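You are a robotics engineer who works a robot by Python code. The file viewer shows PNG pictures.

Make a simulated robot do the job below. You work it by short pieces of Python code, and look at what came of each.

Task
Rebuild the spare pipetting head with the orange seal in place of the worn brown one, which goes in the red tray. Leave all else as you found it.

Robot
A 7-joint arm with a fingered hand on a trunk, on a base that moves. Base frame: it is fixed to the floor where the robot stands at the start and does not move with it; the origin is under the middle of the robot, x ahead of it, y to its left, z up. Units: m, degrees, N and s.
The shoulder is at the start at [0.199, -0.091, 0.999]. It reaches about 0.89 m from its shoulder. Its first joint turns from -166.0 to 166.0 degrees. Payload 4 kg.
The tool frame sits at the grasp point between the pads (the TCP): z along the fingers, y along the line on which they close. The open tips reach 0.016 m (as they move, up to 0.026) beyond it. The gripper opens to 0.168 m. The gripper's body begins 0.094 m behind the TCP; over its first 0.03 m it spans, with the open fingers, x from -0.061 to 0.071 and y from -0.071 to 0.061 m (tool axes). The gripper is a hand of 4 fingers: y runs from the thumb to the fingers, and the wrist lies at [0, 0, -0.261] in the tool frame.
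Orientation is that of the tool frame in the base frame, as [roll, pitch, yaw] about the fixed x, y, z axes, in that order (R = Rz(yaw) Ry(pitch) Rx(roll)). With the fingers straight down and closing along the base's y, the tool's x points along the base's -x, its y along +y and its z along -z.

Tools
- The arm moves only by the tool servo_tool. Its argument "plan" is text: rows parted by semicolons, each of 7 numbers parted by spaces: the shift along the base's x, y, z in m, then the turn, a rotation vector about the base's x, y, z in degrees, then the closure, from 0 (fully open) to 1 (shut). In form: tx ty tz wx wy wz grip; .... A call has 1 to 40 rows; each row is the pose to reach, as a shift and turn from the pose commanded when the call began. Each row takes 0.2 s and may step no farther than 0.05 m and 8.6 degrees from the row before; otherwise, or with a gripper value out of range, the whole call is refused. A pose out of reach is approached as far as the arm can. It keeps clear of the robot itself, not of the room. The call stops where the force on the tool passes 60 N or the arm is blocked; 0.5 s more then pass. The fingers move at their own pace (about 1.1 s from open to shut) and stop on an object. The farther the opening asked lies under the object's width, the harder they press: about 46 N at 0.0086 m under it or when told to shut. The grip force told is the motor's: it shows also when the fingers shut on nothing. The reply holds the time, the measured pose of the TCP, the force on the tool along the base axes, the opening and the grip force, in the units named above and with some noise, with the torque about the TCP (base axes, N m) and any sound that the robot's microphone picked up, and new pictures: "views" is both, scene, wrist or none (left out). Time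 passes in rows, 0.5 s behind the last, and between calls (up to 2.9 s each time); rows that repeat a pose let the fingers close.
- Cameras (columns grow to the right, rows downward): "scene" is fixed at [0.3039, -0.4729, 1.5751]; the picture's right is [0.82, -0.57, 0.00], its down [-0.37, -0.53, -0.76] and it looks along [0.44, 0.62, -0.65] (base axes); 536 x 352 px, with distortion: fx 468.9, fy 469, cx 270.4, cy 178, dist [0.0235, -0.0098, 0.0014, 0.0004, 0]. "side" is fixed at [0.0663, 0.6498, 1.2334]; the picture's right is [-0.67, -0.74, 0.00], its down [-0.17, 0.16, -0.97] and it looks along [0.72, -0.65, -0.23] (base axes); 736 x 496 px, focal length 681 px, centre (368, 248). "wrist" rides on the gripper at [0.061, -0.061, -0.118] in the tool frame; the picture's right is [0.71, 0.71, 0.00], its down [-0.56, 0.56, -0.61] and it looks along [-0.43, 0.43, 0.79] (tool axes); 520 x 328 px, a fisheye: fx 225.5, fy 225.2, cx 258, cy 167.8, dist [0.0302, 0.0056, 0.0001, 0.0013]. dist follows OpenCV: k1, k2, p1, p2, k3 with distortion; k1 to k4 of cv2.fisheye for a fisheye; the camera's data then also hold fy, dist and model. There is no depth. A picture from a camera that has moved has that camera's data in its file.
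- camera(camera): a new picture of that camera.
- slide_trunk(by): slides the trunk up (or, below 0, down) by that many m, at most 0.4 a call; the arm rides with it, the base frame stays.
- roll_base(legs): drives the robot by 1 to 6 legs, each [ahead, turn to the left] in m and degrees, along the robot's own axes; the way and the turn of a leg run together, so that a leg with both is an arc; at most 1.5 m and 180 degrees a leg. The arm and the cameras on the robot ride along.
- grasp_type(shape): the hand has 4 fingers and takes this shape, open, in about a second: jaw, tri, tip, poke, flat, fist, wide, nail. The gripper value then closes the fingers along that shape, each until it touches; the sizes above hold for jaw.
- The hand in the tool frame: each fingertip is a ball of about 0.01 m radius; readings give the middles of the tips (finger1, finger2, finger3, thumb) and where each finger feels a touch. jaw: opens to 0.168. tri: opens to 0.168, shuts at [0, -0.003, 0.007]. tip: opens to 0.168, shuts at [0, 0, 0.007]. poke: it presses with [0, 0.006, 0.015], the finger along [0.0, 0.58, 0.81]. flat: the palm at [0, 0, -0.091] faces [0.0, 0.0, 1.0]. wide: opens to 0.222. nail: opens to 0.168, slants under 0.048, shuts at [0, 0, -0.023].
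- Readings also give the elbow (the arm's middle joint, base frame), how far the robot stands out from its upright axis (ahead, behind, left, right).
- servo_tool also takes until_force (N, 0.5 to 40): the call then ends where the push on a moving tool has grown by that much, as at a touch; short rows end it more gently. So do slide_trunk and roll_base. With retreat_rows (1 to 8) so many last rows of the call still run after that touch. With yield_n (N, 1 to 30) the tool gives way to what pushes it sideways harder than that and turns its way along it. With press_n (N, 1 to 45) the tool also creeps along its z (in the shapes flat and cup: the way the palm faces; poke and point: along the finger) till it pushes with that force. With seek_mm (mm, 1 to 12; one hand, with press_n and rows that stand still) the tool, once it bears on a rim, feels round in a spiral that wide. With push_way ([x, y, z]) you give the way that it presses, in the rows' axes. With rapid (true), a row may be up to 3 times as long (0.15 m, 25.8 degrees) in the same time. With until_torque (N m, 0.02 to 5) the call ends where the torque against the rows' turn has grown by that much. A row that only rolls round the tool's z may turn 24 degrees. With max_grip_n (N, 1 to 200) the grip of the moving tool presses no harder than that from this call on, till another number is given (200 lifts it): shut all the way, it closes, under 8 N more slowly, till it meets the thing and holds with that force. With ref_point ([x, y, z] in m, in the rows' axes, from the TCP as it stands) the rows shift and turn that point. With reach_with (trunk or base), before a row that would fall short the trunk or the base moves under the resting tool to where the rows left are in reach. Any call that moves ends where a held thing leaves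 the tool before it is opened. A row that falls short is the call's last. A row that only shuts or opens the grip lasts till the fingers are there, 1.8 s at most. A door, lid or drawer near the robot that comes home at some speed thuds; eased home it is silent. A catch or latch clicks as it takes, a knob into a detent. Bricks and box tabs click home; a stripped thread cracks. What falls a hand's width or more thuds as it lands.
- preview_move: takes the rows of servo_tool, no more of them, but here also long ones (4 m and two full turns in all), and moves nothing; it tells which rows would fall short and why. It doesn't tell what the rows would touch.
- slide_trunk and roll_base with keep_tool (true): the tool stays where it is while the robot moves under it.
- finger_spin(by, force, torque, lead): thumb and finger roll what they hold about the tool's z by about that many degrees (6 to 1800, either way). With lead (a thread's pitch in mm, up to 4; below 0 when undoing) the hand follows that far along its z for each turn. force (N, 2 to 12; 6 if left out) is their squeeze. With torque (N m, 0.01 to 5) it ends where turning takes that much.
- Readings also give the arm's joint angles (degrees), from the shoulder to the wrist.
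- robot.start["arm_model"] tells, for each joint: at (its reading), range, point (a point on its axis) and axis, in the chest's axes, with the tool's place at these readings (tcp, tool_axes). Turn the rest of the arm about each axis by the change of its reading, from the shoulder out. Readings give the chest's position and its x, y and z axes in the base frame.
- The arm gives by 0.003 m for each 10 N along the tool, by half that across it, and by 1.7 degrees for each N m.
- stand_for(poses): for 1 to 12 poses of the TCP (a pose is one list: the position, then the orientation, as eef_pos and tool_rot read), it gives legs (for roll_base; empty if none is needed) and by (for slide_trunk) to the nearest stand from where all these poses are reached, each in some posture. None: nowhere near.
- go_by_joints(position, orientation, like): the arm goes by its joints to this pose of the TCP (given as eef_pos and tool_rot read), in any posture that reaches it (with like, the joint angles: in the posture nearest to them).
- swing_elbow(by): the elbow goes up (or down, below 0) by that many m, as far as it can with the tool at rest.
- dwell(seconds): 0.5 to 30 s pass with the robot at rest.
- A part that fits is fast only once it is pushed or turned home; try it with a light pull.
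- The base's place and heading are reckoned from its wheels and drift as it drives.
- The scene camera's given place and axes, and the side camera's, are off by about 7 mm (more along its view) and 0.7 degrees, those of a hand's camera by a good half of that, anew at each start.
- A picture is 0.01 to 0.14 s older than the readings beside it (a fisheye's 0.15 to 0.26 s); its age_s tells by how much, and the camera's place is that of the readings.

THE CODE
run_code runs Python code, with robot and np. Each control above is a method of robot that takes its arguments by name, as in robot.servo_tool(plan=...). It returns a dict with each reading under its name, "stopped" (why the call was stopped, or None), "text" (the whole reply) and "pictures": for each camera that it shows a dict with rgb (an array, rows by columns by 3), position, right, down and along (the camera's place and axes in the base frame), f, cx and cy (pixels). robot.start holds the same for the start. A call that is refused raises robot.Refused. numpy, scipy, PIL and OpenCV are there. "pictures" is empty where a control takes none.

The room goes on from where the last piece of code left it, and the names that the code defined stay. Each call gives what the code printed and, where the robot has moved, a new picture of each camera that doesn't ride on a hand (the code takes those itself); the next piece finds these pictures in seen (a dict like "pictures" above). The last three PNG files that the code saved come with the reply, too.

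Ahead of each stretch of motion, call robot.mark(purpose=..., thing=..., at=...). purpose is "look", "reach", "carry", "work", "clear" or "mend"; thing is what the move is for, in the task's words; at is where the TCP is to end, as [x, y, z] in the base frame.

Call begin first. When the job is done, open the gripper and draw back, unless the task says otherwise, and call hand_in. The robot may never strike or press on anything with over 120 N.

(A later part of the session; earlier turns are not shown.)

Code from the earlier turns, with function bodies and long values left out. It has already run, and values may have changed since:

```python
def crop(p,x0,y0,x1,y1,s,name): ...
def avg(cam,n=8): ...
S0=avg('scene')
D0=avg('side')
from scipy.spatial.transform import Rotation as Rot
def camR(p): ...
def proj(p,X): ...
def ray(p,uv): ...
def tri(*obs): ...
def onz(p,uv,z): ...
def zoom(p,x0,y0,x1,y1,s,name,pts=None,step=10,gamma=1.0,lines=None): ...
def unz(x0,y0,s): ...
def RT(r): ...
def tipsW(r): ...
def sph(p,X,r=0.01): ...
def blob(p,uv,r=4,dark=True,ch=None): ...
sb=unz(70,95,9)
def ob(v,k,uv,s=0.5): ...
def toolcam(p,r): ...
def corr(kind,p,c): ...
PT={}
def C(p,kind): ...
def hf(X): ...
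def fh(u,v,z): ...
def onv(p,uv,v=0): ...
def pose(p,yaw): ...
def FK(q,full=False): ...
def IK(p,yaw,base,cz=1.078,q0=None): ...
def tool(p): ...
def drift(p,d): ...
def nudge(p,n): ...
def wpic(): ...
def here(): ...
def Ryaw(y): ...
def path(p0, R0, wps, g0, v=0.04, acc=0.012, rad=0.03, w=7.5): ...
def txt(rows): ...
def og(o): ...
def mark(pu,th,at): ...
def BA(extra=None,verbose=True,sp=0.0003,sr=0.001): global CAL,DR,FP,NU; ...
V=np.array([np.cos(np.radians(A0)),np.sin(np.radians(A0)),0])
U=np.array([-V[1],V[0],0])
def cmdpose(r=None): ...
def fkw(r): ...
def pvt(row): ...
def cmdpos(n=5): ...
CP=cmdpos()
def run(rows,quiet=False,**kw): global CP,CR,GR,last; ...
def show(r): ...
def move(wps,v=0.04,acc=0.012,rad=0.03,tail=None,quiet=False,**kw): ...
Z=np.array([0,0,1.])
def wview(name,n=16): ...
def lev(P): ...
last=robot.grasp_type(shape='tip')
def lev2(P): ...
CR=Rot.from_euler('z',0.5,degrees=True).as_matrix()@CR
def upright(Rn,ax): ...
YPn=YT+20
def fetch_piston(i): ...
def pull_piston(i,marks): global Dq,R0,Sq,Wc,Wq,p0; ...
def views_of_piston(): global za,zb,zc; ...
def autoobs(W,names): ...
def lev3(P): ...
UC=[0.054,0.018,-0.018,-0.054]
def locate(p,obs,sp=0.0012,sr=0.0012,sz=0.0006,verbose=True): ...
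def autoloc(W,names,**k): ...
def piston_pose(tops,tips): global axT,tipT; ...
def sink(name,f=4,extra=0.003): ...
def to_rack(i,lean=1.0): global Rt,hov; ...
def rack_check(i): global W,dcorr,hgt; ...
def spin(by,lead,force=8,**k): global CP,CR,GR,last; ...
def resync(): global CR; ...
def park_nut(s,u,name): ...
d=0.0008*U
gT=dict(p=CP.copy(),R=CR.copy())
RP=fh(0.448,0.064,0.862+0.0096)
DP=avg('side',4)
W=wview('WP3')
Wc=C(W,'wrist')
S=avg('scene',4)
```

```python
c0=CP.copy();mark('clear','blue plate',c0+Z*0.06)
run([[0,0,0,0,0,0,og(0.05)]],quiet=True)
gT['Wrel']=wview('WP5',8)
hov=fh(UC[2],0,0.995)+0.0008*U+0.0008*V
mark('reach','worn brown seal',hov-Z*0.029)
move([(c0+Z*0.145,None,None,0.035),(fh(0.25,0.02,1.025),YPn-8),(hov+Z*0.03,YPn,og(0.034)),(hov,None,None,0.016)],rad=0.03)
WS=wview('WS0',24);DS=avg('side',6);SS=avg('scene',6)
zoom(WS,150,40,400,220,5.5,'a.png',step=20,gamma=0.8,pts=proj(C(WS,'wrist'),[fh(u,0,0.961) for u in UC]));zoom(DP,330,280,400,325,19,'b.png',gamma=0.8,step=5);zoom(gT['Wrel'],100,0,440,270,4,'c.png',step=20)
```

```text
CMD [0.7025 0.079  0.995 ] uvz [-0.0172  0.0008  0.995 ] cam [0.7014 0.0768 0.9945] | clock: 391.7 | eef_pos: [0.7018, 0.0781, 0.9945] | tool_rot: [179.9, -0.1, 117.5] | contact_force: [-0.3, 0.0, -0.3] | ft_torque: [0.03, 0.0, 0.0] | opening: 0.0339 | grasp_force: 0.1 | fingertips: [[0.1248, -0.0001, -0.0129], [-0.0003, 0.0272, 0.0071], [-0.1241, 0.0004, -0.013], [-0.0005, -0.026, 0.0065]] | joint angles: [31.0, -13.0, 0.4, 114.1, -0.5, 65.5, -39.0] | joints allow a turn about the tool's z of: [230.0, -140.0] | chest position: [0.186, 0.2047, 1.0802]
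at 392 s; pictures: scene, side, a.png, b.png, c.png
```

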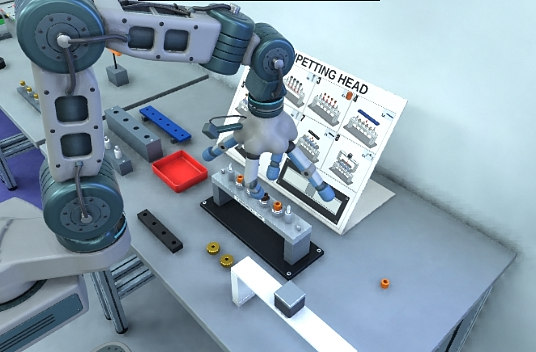

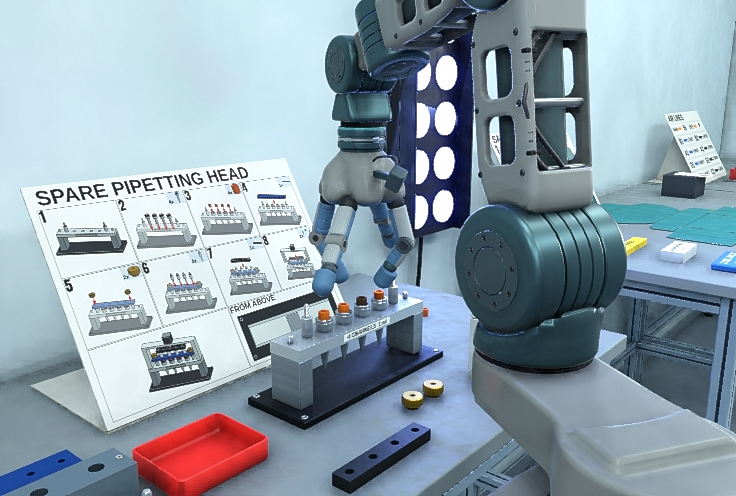

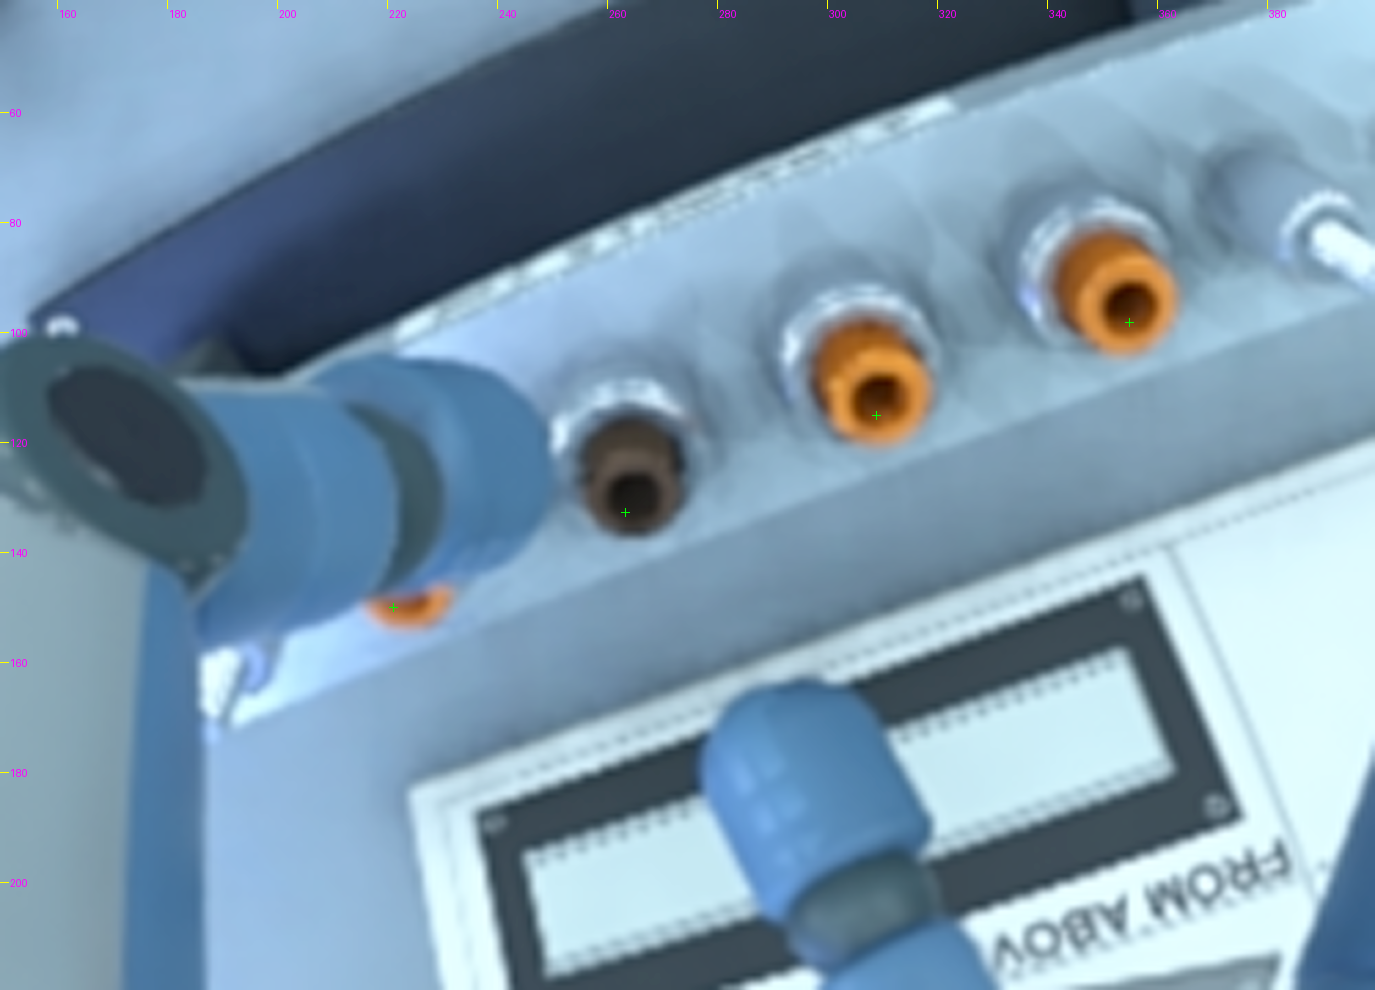

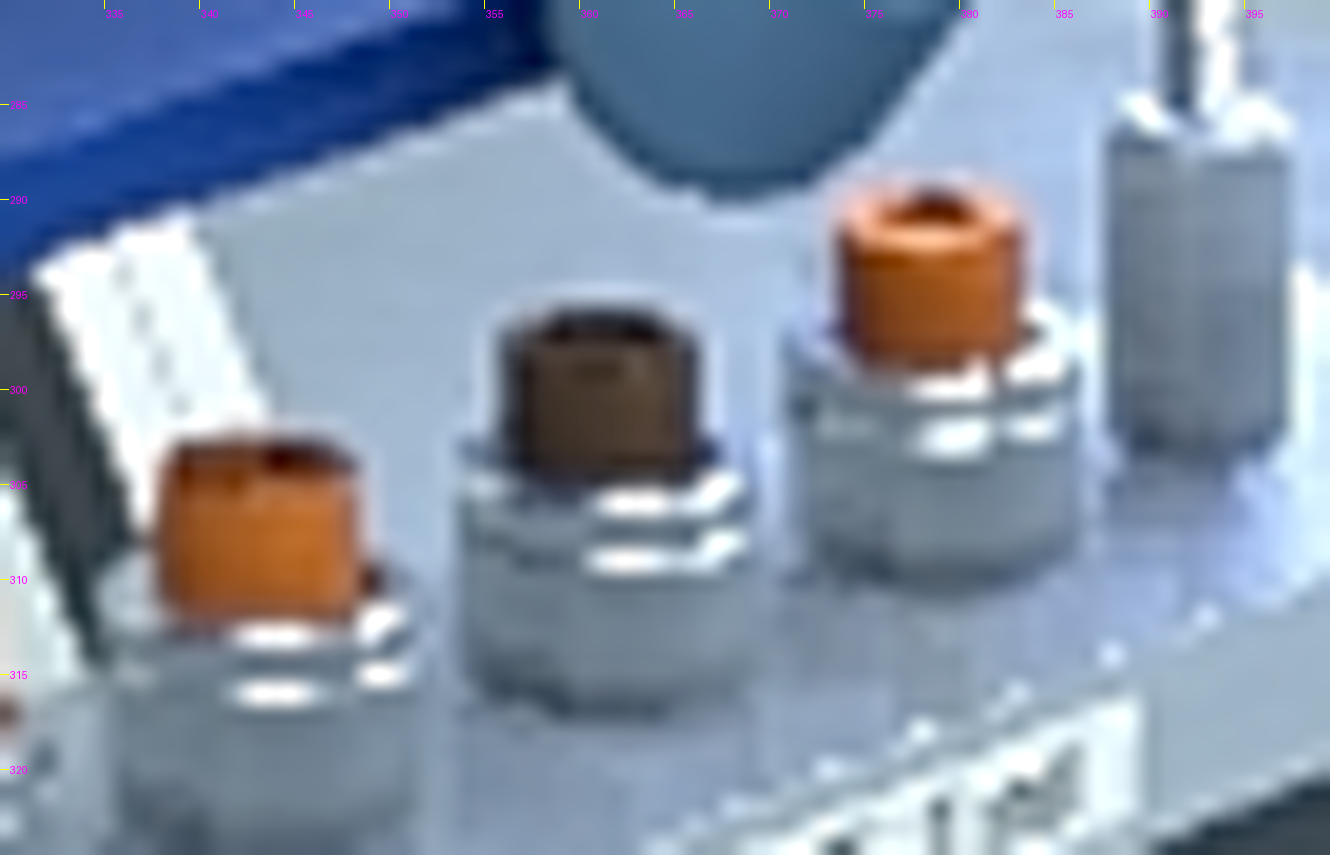

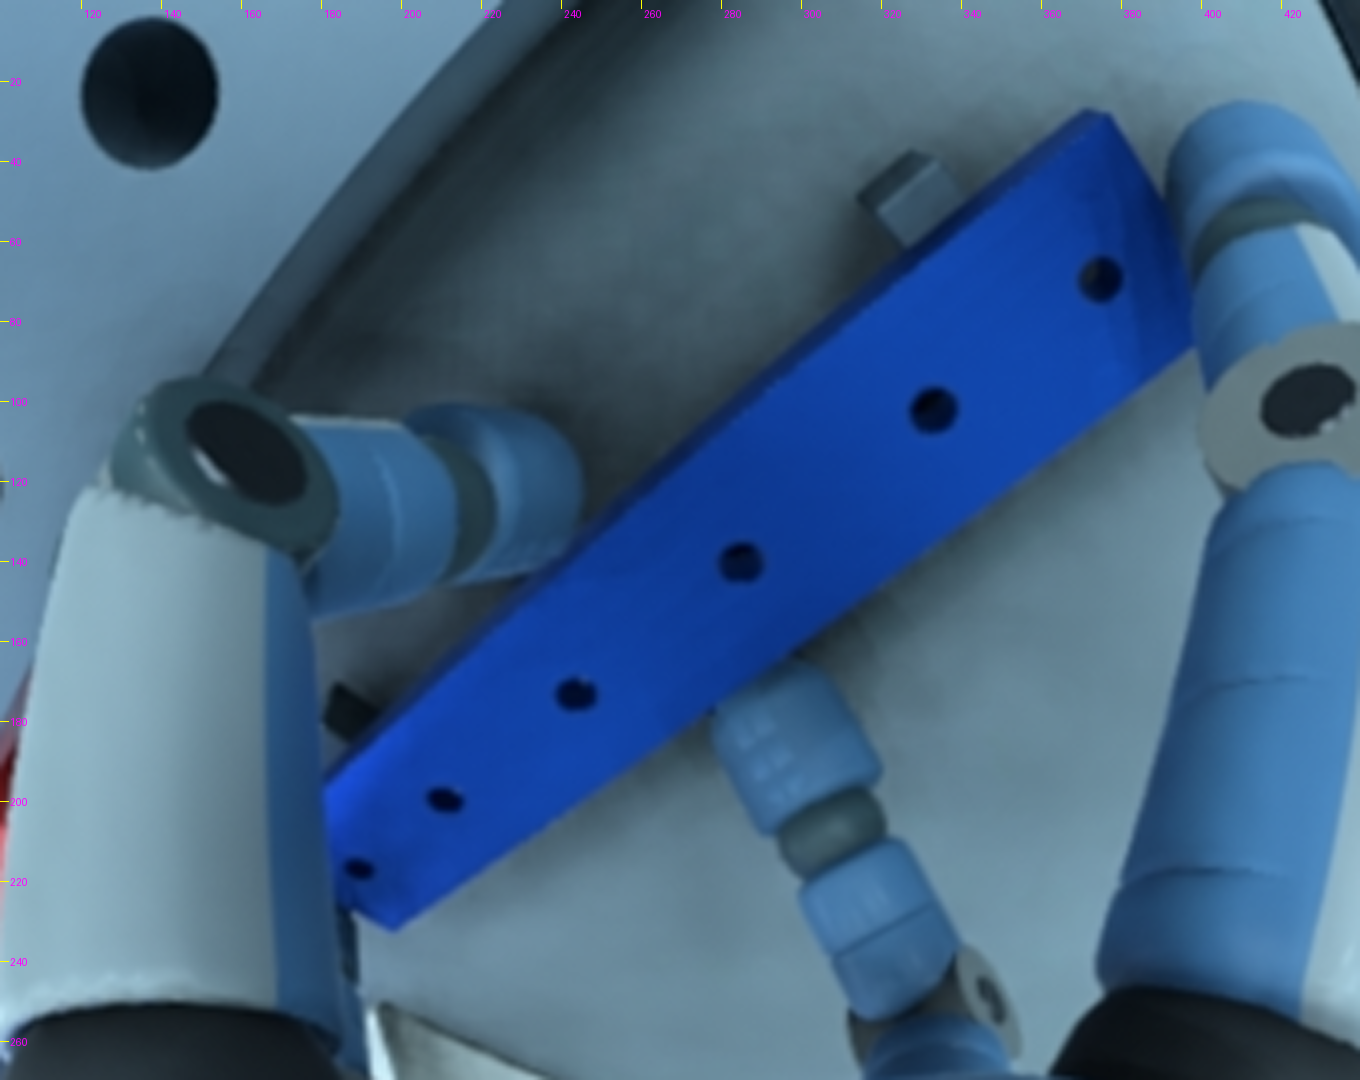

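```python
Dc=C(D0,'side');zb=unz(330,280,19);za=unz(150,40,5.5)
for k,uv in dict(top3=(598,326),top4=(931,208),top2=(258,455),rim3=(605,462),cupbot3=(608,668)).items():
    u=UC[int(k[-1])-1];X=fh(u,0,0.95);d=ray(Dc,zb(*uv));t=((X-Dc['position'])[:2]@d[:2])/(d[:2]@d[:2]);print(k,hf(Dc['position']+t*d))
px=np.dot(fh(UC[2],0,.95)-Dc['position'],Dc['along'])/681.4;print('seal dia',(700-498)/19*px,'cup',(758-455)/19*px)
tp=[za(1130,303),za(879,397),za(633,493)]
for i,uv in enumerate([None,(258,455),(598,326)]):
    if uv: print(i,hf(tri((C(WS,'wrist'),tp[i]),(Dc,zb(*uv)))[0]))
def circ(p,X,r,R=np.eye(3)):
    t=np.linspace(0,2*np.pi,40);return proj(p,np.array(X)+(r*np.stack([np.cos(t),np.sin(t),0*t],1))@R.T)
ZS=0.9595
Wc,(p0,R0)=locate(WS,[(fh(UC[i],0.0002,ZS),tp[i],.5) for i in range(3)],sp=0.0015,sz=0.001);print('actual',hf(p0),hf(p0)-hf(CP))
L=lambda p:[circ(p,fh(u,0.0002,z),r) for u in UC for z,r in[(ZS,0.007),(0.950,0.0108),(0.9355,0.011)]]
zoom(WS,235,70,335,150,13,'a.png',step=10,gamma=0.8,lines=L(Wc));zoom(DP,330,280,400,325,19,'b.png',gamma=0.8,step=5,lines=L(Dc))
zoom(DP,412,298,438,324,30,'c.png',gamma=0.8,step=5,lines=[circ(Dc,PT['sealtop']*[1,1,0]+Z*z,0.007) for z in(0.850,0.864)])
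```

```text
top3 [-0.0174  0.0007  0.9605]
top4 [-0.0535  0.0006  0.9604]
top2 [0.0182 0.0002 0.9603]
rim3 [-0.0177  0.0004  0.9506]
cupbot3 [-0.0178  0.0002  0.9355]
seal dia 0.013996385528787415 cup 0.02099457829318112
1 [ 0.0194 -0.0017  0.9607]
2 [-0.0154 -0.0018  0.9613]
nudge mm [ 1.6 -1.2  0.9] deg [ 0.   -0.   -0.01] res [array([0.1, 0.3]), array([ 0.3, -0.1]), array([-0.4,  0.1])]
actual [-0.0196  0.0015  0.9956] [-0.0024  0.0007  0.0006]
at 392 s; pictures: a.png, b.png, c.png
```

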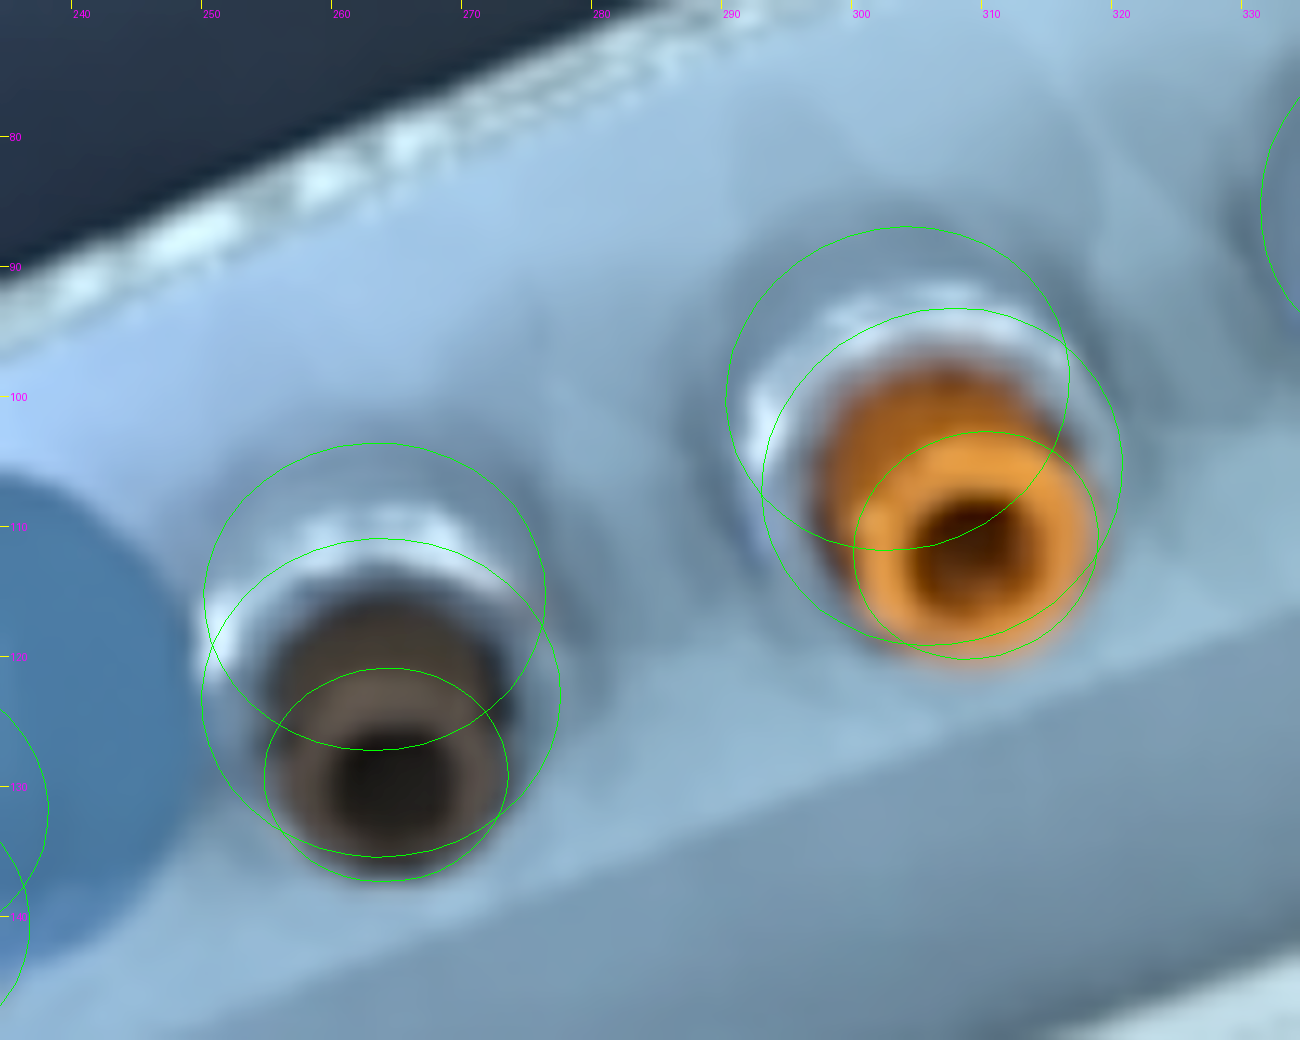

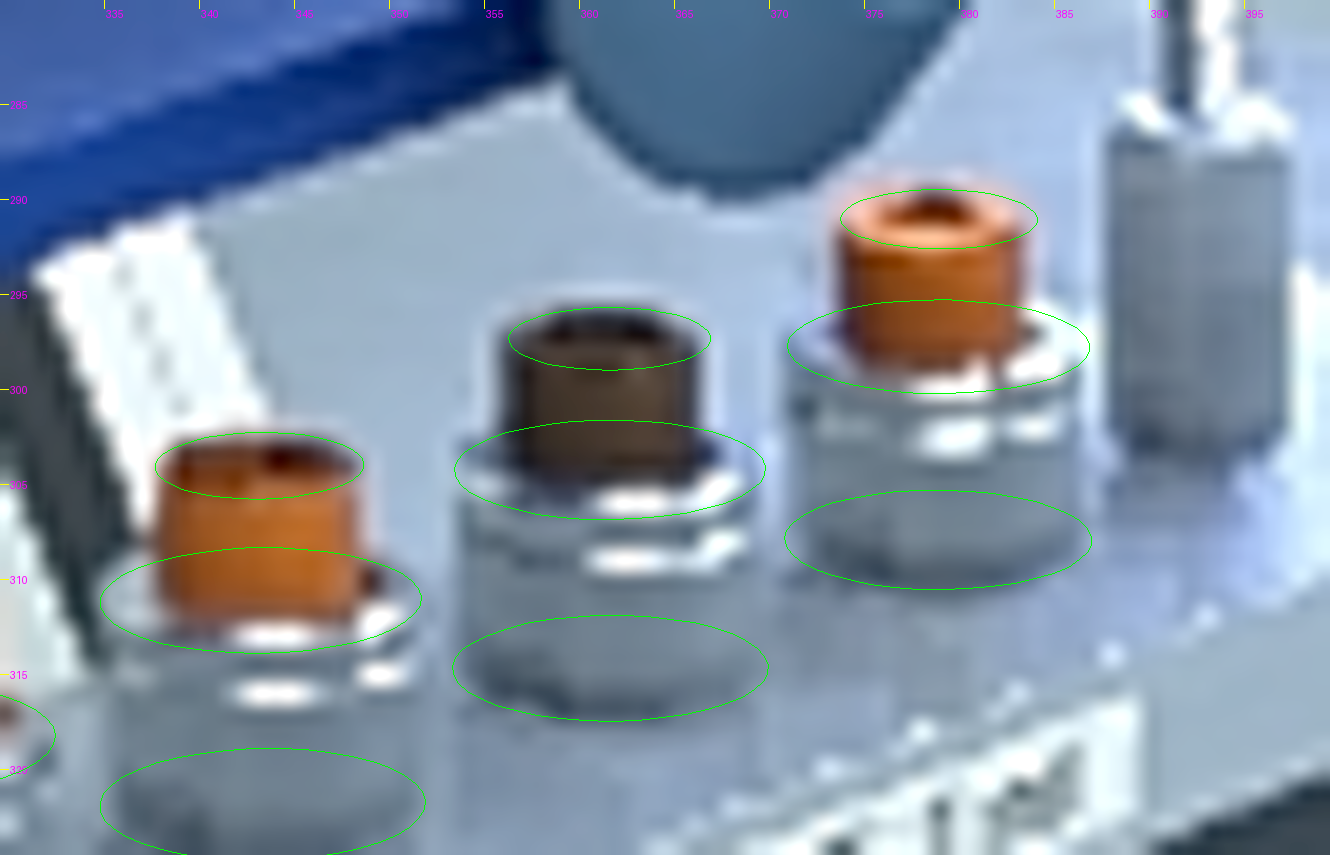

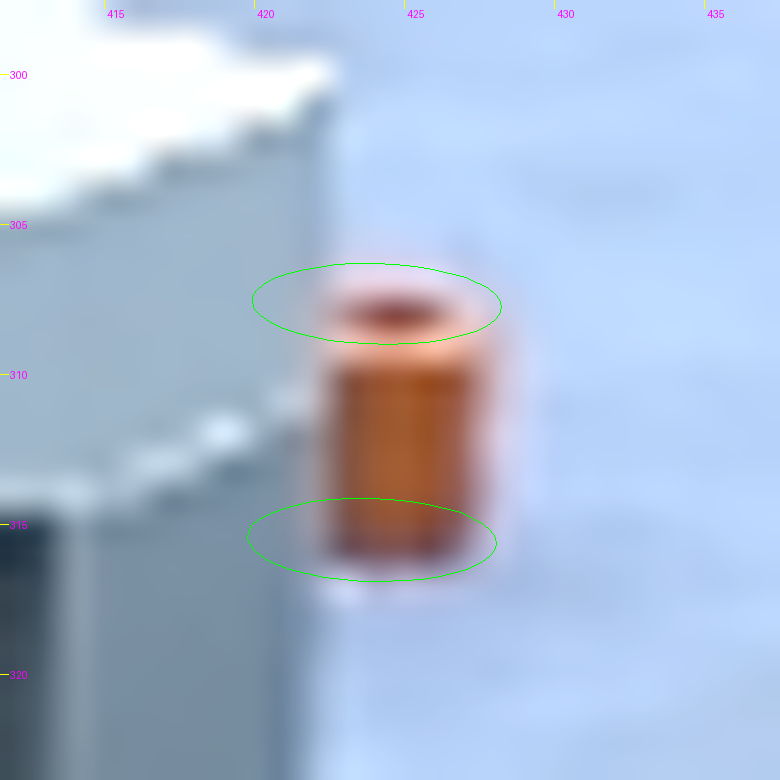

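```python
Wc,(p0,R0)=locate(WS,[(fh(UC[i],0.0003,0.9603),tp[i],.5) for i in range(3)],sp=0.0015,sz=0.0007)
e=fh(UC[2],0.0003,0.9648)-p0;print(e@U,e@V,e[2])
tgt=CP+e
move([(tgt+Z*0.012,None,og(0.026)),(tgt,None,og(0.024))],v=0.01,rad=0.005,tail=[og(0.004)],max_grip_n=8)
gS=dict(p=CP.copy(),R=CR.copy())
avg('wrist',6);W=wview('WS1',12);D=avg('side',6)
zoom(W,215,100,325,200,11,'a.png',gamma=0.8);zoom(D,330,275,400,325,19,'b.png',gamma=0.8,step=5)
```

```text
nudge mm [ 2.1 -1.1  0.8] deg [ 0.01 -0.   -0.01] res [array([0.4, 0.2]), array([ 0.3, -0.1]), array([-0.7,  0.2])]
0.0015217417823532176 -0.001677079026874598 -0.0307140553201809
CMD [0.7006 0.0803 0.9643] uvz [-0.0157 -0.0009  0.9643] cam [0.6997 0.079  0.9644] | clock: 394.0 | eef_pos: [0.7012, 0.0789, 0.9646] | tool_rot: [179.8, 0.0, 117.5] | contact_force: [0.5, 0.2, 1.8] | ft_torque: [0.01, -0.05, -0.02] | opening: 0.0134 | grasp_force: 7.9 | fingertips: [[0.1151, 0.0, -0.0047], [-0.0005, 0.014, 0.0046], [-0.1138, 0.0, -0.0052], [-0.0003, -0.0134, 0.0059]] | touch: [-, [-0.0004, 0.0079, 0.0083], -, [0.0006, -0.0071, 0.0061]] | joint angles: [30.9, -13.2, 2.1, 118.5, -0.4, 59.3, -38.8] | joints allow a turn about the tool's z of: [230.0, -140.0] | chest position: [0.1859, 0.2047, 1.0802]
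at 394 s; pictures: scene, side, a.png, b.png
```

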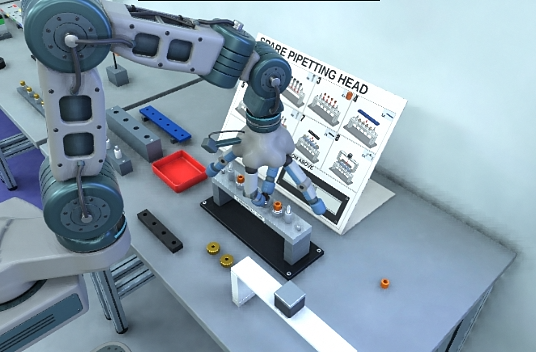

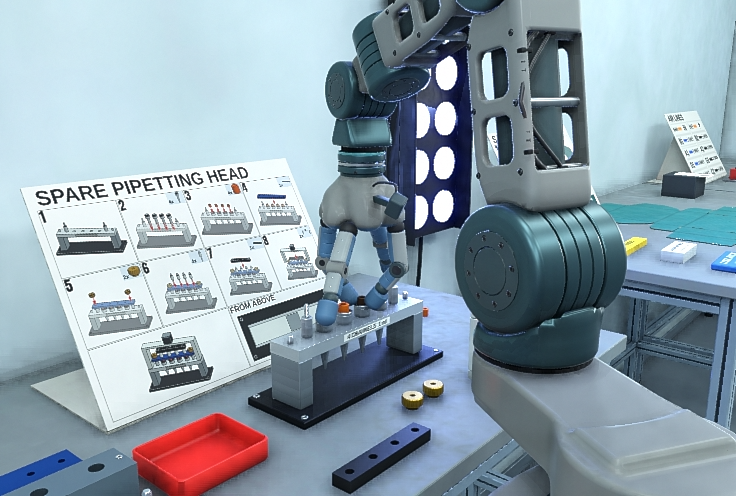

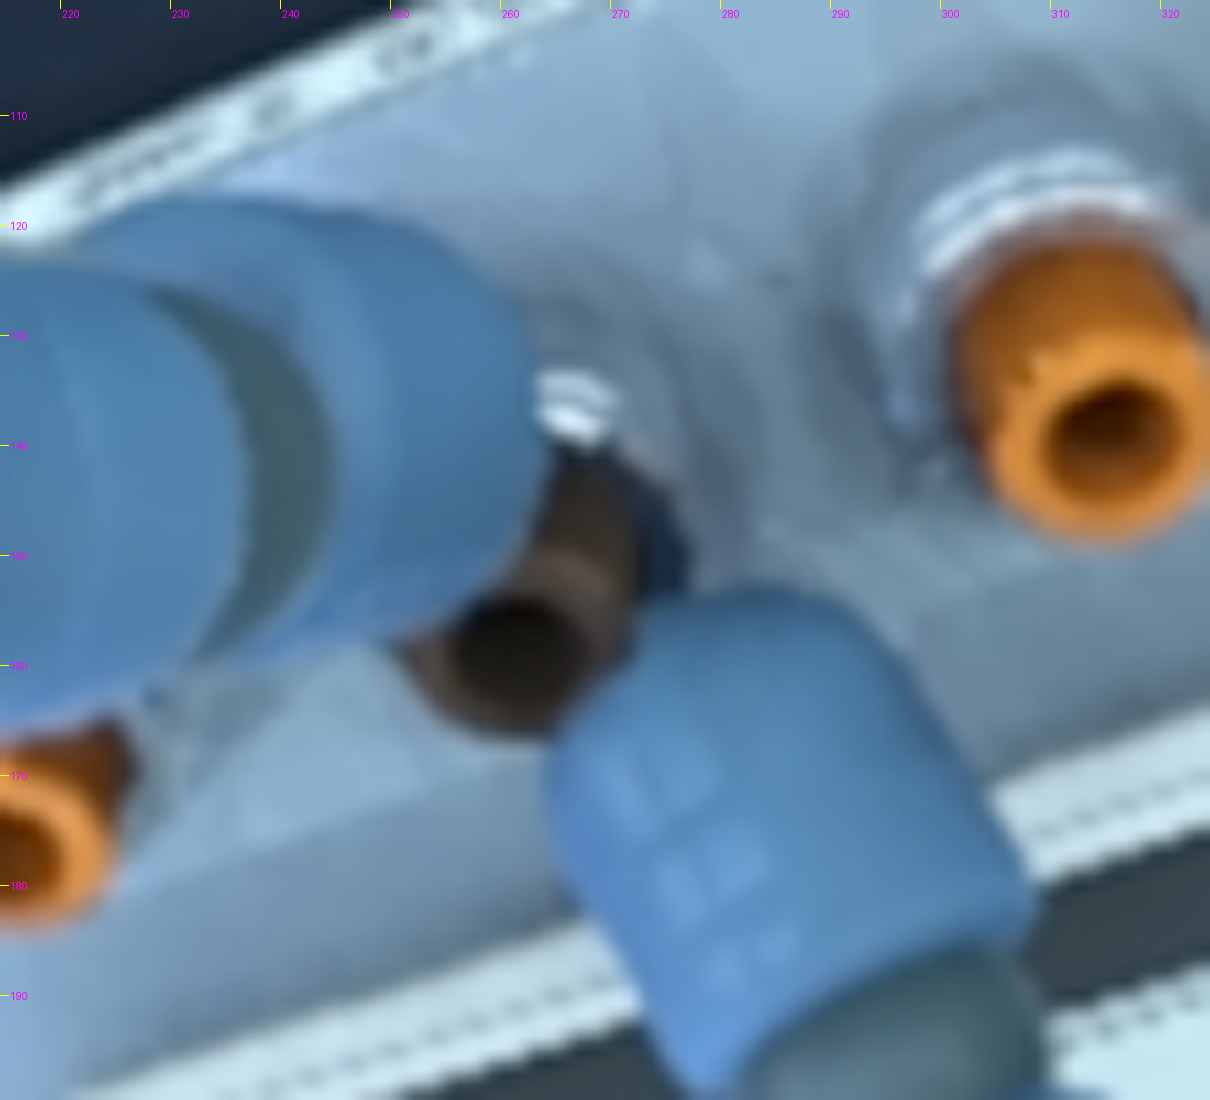

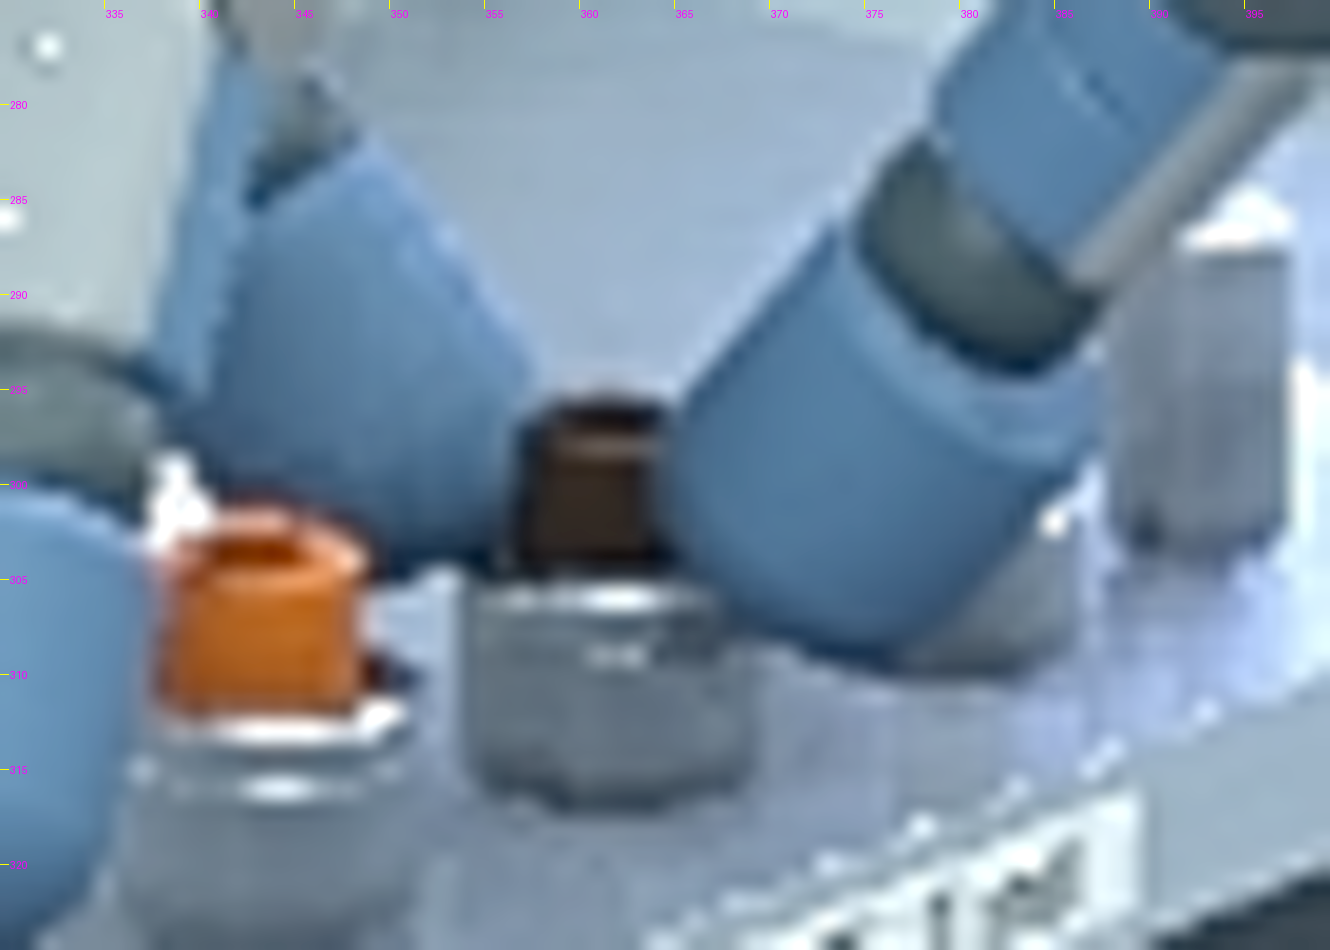

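```python
za=unz(215,100,11)
def intool(uv,z,Wv=None):
    Wv=W if Wv is None else Wv
    q=C(Wv,'wrist');p0,R0=tool(Wv);o=R0.T@(q['position']-p0);d=R0.T@ray(q,uv);return o+d*(z-o[2])/d[2]
print('seal top in tool',intool(za(520,655),0.004))
zoom(W,190,70,400,200,6,'a.png',gamma=0.8)
o0=blob(W,proj(C(W,'wrist'),fh(UC[0],0,0.9603))[0],8,ch=lambda im:im[:,:,0]);print(o0)
Wc,(p0,R0)=locate(W,[(fh(UC[1],0.0003,0.9603),za(1113,440),.5),(fh(UC[3],0.0003,0.9603),za(8,850),1.)],sp=0.0015,sz=0.0007);print('TCP',hf(p0))
print('seal top',hf(onz(Wc,za(520,655),0.9603)), 'cup in tool',R0.T@(fh(UC[2],0.0003,0.9505)-p0))
print(hf(tri((Wc,za(520,655)),(Dc,unz(330,275,19)(606,418)))[0]))
zoom(W,235,120,295,180,18,'b.png',gamma=0.6,lines=[circ(Wc,fh(UC[2],0.0003,z),r) for z,r in[(0.9603,0.007),(0.9603,0.0035),(0.9505,0.0105),(0.9505,0.0075)]])
```

```text
seal top in tool [-0.00278033  0.00061132  0.004     ]
[369.04341987 119.12208181]
nudge mm [-0.7  0.6  0.2] deg [-0. -0.  0.] res [array([ 0.2, -0.1]), array([-0.6,  0.3])]
TCP [-0.0159 -0.0017  0.9646]
seal top [-0.0183  0.      0.9603] cup in tool [-0.00272612  0.00111102  0.01410306]
[-0.0182  0.0003  0.9604]
at 394 s; pictures: a.png, b.png
```

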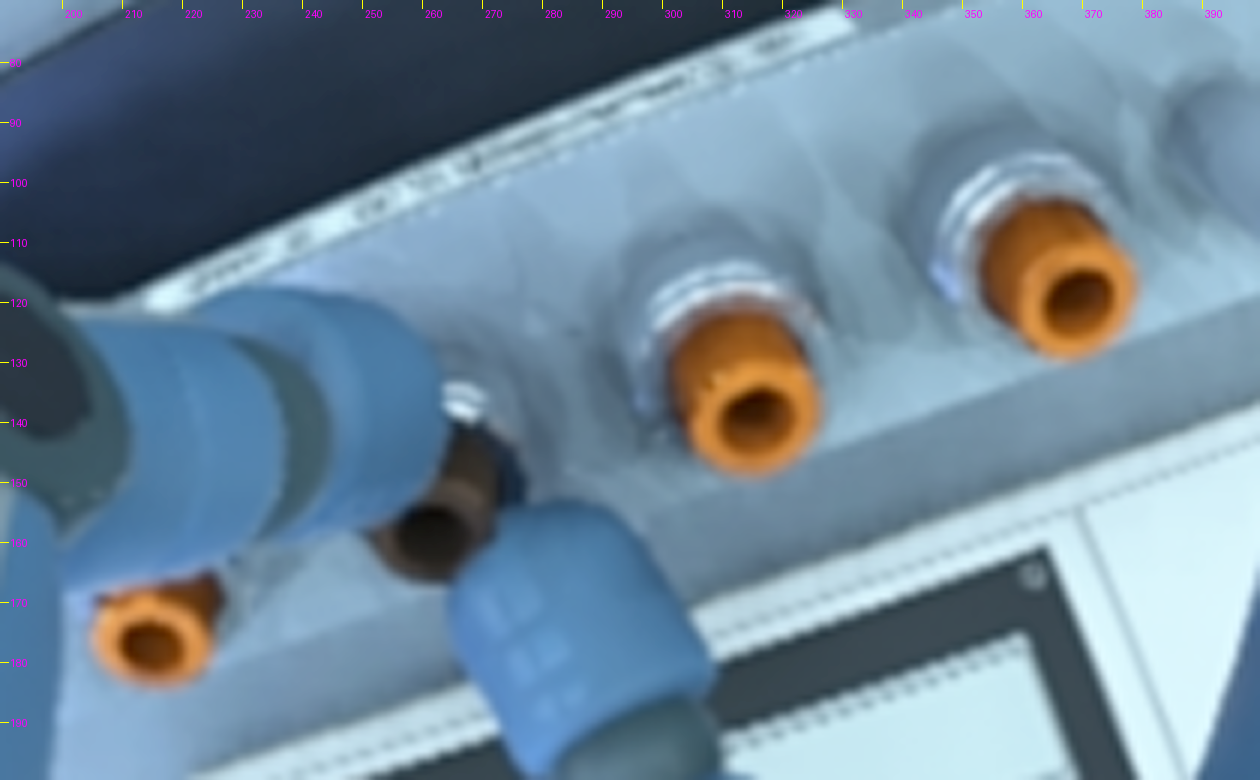

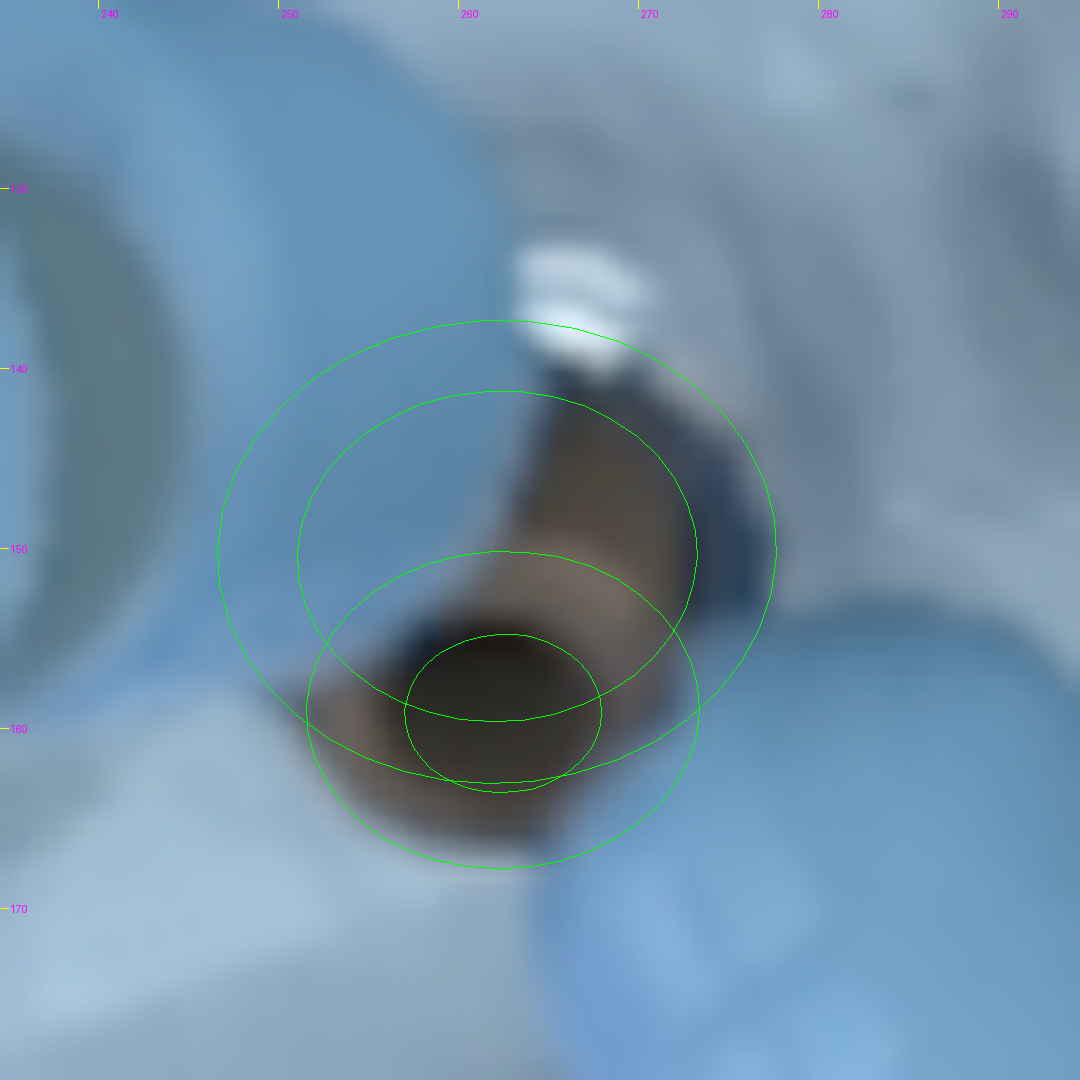

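```python
z6=unz(190,70,6)
obs=[(fh(UC[0],0.0003,0.9603),z6(1077,300),.4),(fh(UC[1],0.0003,0.9603),z6(756,420),.4),(fh(UC[3],0.0003,0.9603),z6(152,642),.5)]
for sz in(0.0007,0.005):
    Wc,(p0,R0)=locate(W,obs,sp=0.003,sz=sz);print('TCP',hf(p0),'seal in tool',R0.T@(onz(Wc,za(520,655),0.9603)-p0))
z5=unz(150,40,5.5)
obs=[(fh(UC[0],0.0003,0.9603),z5(1127,306),.4),(fh(UC[1],0.0003,0.9603),z5(879,401),.4),(fh(UC[2],0.0003,0.9603),z5(633,493),.5)]
for sz in(0.0007,0.005):
    Wc,(p0,R0)=locate(WS,obs,sp=0.003,sz=sz);print('hover TCP',hf(p0))
print(hf(tool(WS)[0]),hf(tool(W)[0]),Rot.from_matrix(tool(WS)[1]).as_euler('xyz',degrees=True),Rot.from_matrix(tool(W)[1]).as_euler('xyz',degrees=True))
```

```text
nudge mm [-0.7  0.7  0.5] deg [-0. -0. -0.] res [array([0. , 0.2]), array([ 0.1, -0.3]), array([-0.2,  0.3])]
TCP [-0.0158 -0.0017  0.9649] seal in tool [-0.00308261  0.00093441  0.00460803]
nudge mm [-0.9  0.6  0.7] deg [-0. -0.  0.] res [array([-0.1,  0.2]), array([ 0.1, -0.3]), array([-0.1,  0.2])]
TCP [-0.0158 -0.0019  0.9652] seal in tool [-0.00320598  0.00106627  0.00485618]
nudge mm [ 1.6 -0.9  1.1] deg [ 0.01  0.   -0.  ] res [array([0.6, 0.1]), array([ 0. , -0.4]), array([-0.8,  0.6])]
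hover TCP [-0.0192  0.0016  0.9958]
nudge mm [ 0.6 -1.2  3.2] deg [ 0. -0. -0.] res [array([-0. ,  0.3]), array([ 0.1, -0.5]), array([-0.1,  0.3])]
hover TCP [-0.0194  0.0005  0.9979]
[-0.0181  0.0001  0.9947] [-0.0165 -0.0011  0.9644] [179.85307411  -0.20213775 117.53194156] [179.77048304  -0.1339559  117.505985  ]
at 394 s; pictures: none, as the robot has not moved
```

```python
TR=fh(0.256,-0.021,0.872)
mark('carry','worn brown seal',TR)
move([(CP+Z*0.014,)],v=0.002,until_force=8)
W=wview('WS2',12);D=avg('side',6)
zoom(W,215,100,325,200,11,'a.png',gamma=0.8);zoom(D,330,270,400,320,19,'b.png',gamma=0.8,step=5)
Sc=C(S0,'scene');print([hf(onz(Sc,sb(*uv),0.874)) for uv in[(738,627),(1005,492),(1238,675),(965,820)]])
dz=unz(0,380,4);print([hf(tri((Sc,sb(*a_)),(Dc,dz(*b_)))[0]) for a_,b_ in[((738,627),(725,408)),((1005,492),(532,282)),((1238,675),(872,130)),((965,820),(1072,230))]])
```

```text
CMD [0.7006 0.0804 0.9783] uvz [-0.0156 -0.0009  0.9783] cam [0.7009 0.0803 0.9793] | clock: 396.1 | eef_pos: [0.6999, 0.0807, 0.9788] | tool_rot: [179.8, 0.0, 117.5] | contact_force: [0.6, -0.9, 0.7] | ft_torque: [-0.01, 0.0, 0.01] | opening: 0.0135 | grasp_force: 7.6 | fingertips: [[0.0978, 0.0002, 0.0049], [-0.0005, 0.014, 0.0046], [-0.0981, 0.0004, 0.0047], [0.0001, -0.0141, 0.0049]] | touch: [-, [-0.0003, 0.0056, 0.0055], -, [0.0001, -0.0067, 0.005]] | joint angles: [30.8, -13.1, 0.9, 116.8, -0.4, 62.3, -38.7] | joints allow a turn about the tool's z of: [230.0, -140.0] | chest position: [0.186, 0.2047, 1.0802]
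[array([ 0.3097, -0.0606,  0.874 ]), array([0.3116, 0.0252, 0.874 ]), array([0.2053, 0.024 , 0.874 ]), array([ 0.2054, -0.0609,  0.874 ])]
[array([ 0.3103, -0.0602,  0.8736]), array([0.3096, 0.0237, 0.875 ]), array([0.204, 0.023, 0.875]), array([ 0.2046, -0.0614,  0.8747])]
at 396 s; pictures: scene, side, a.png, b.png
```

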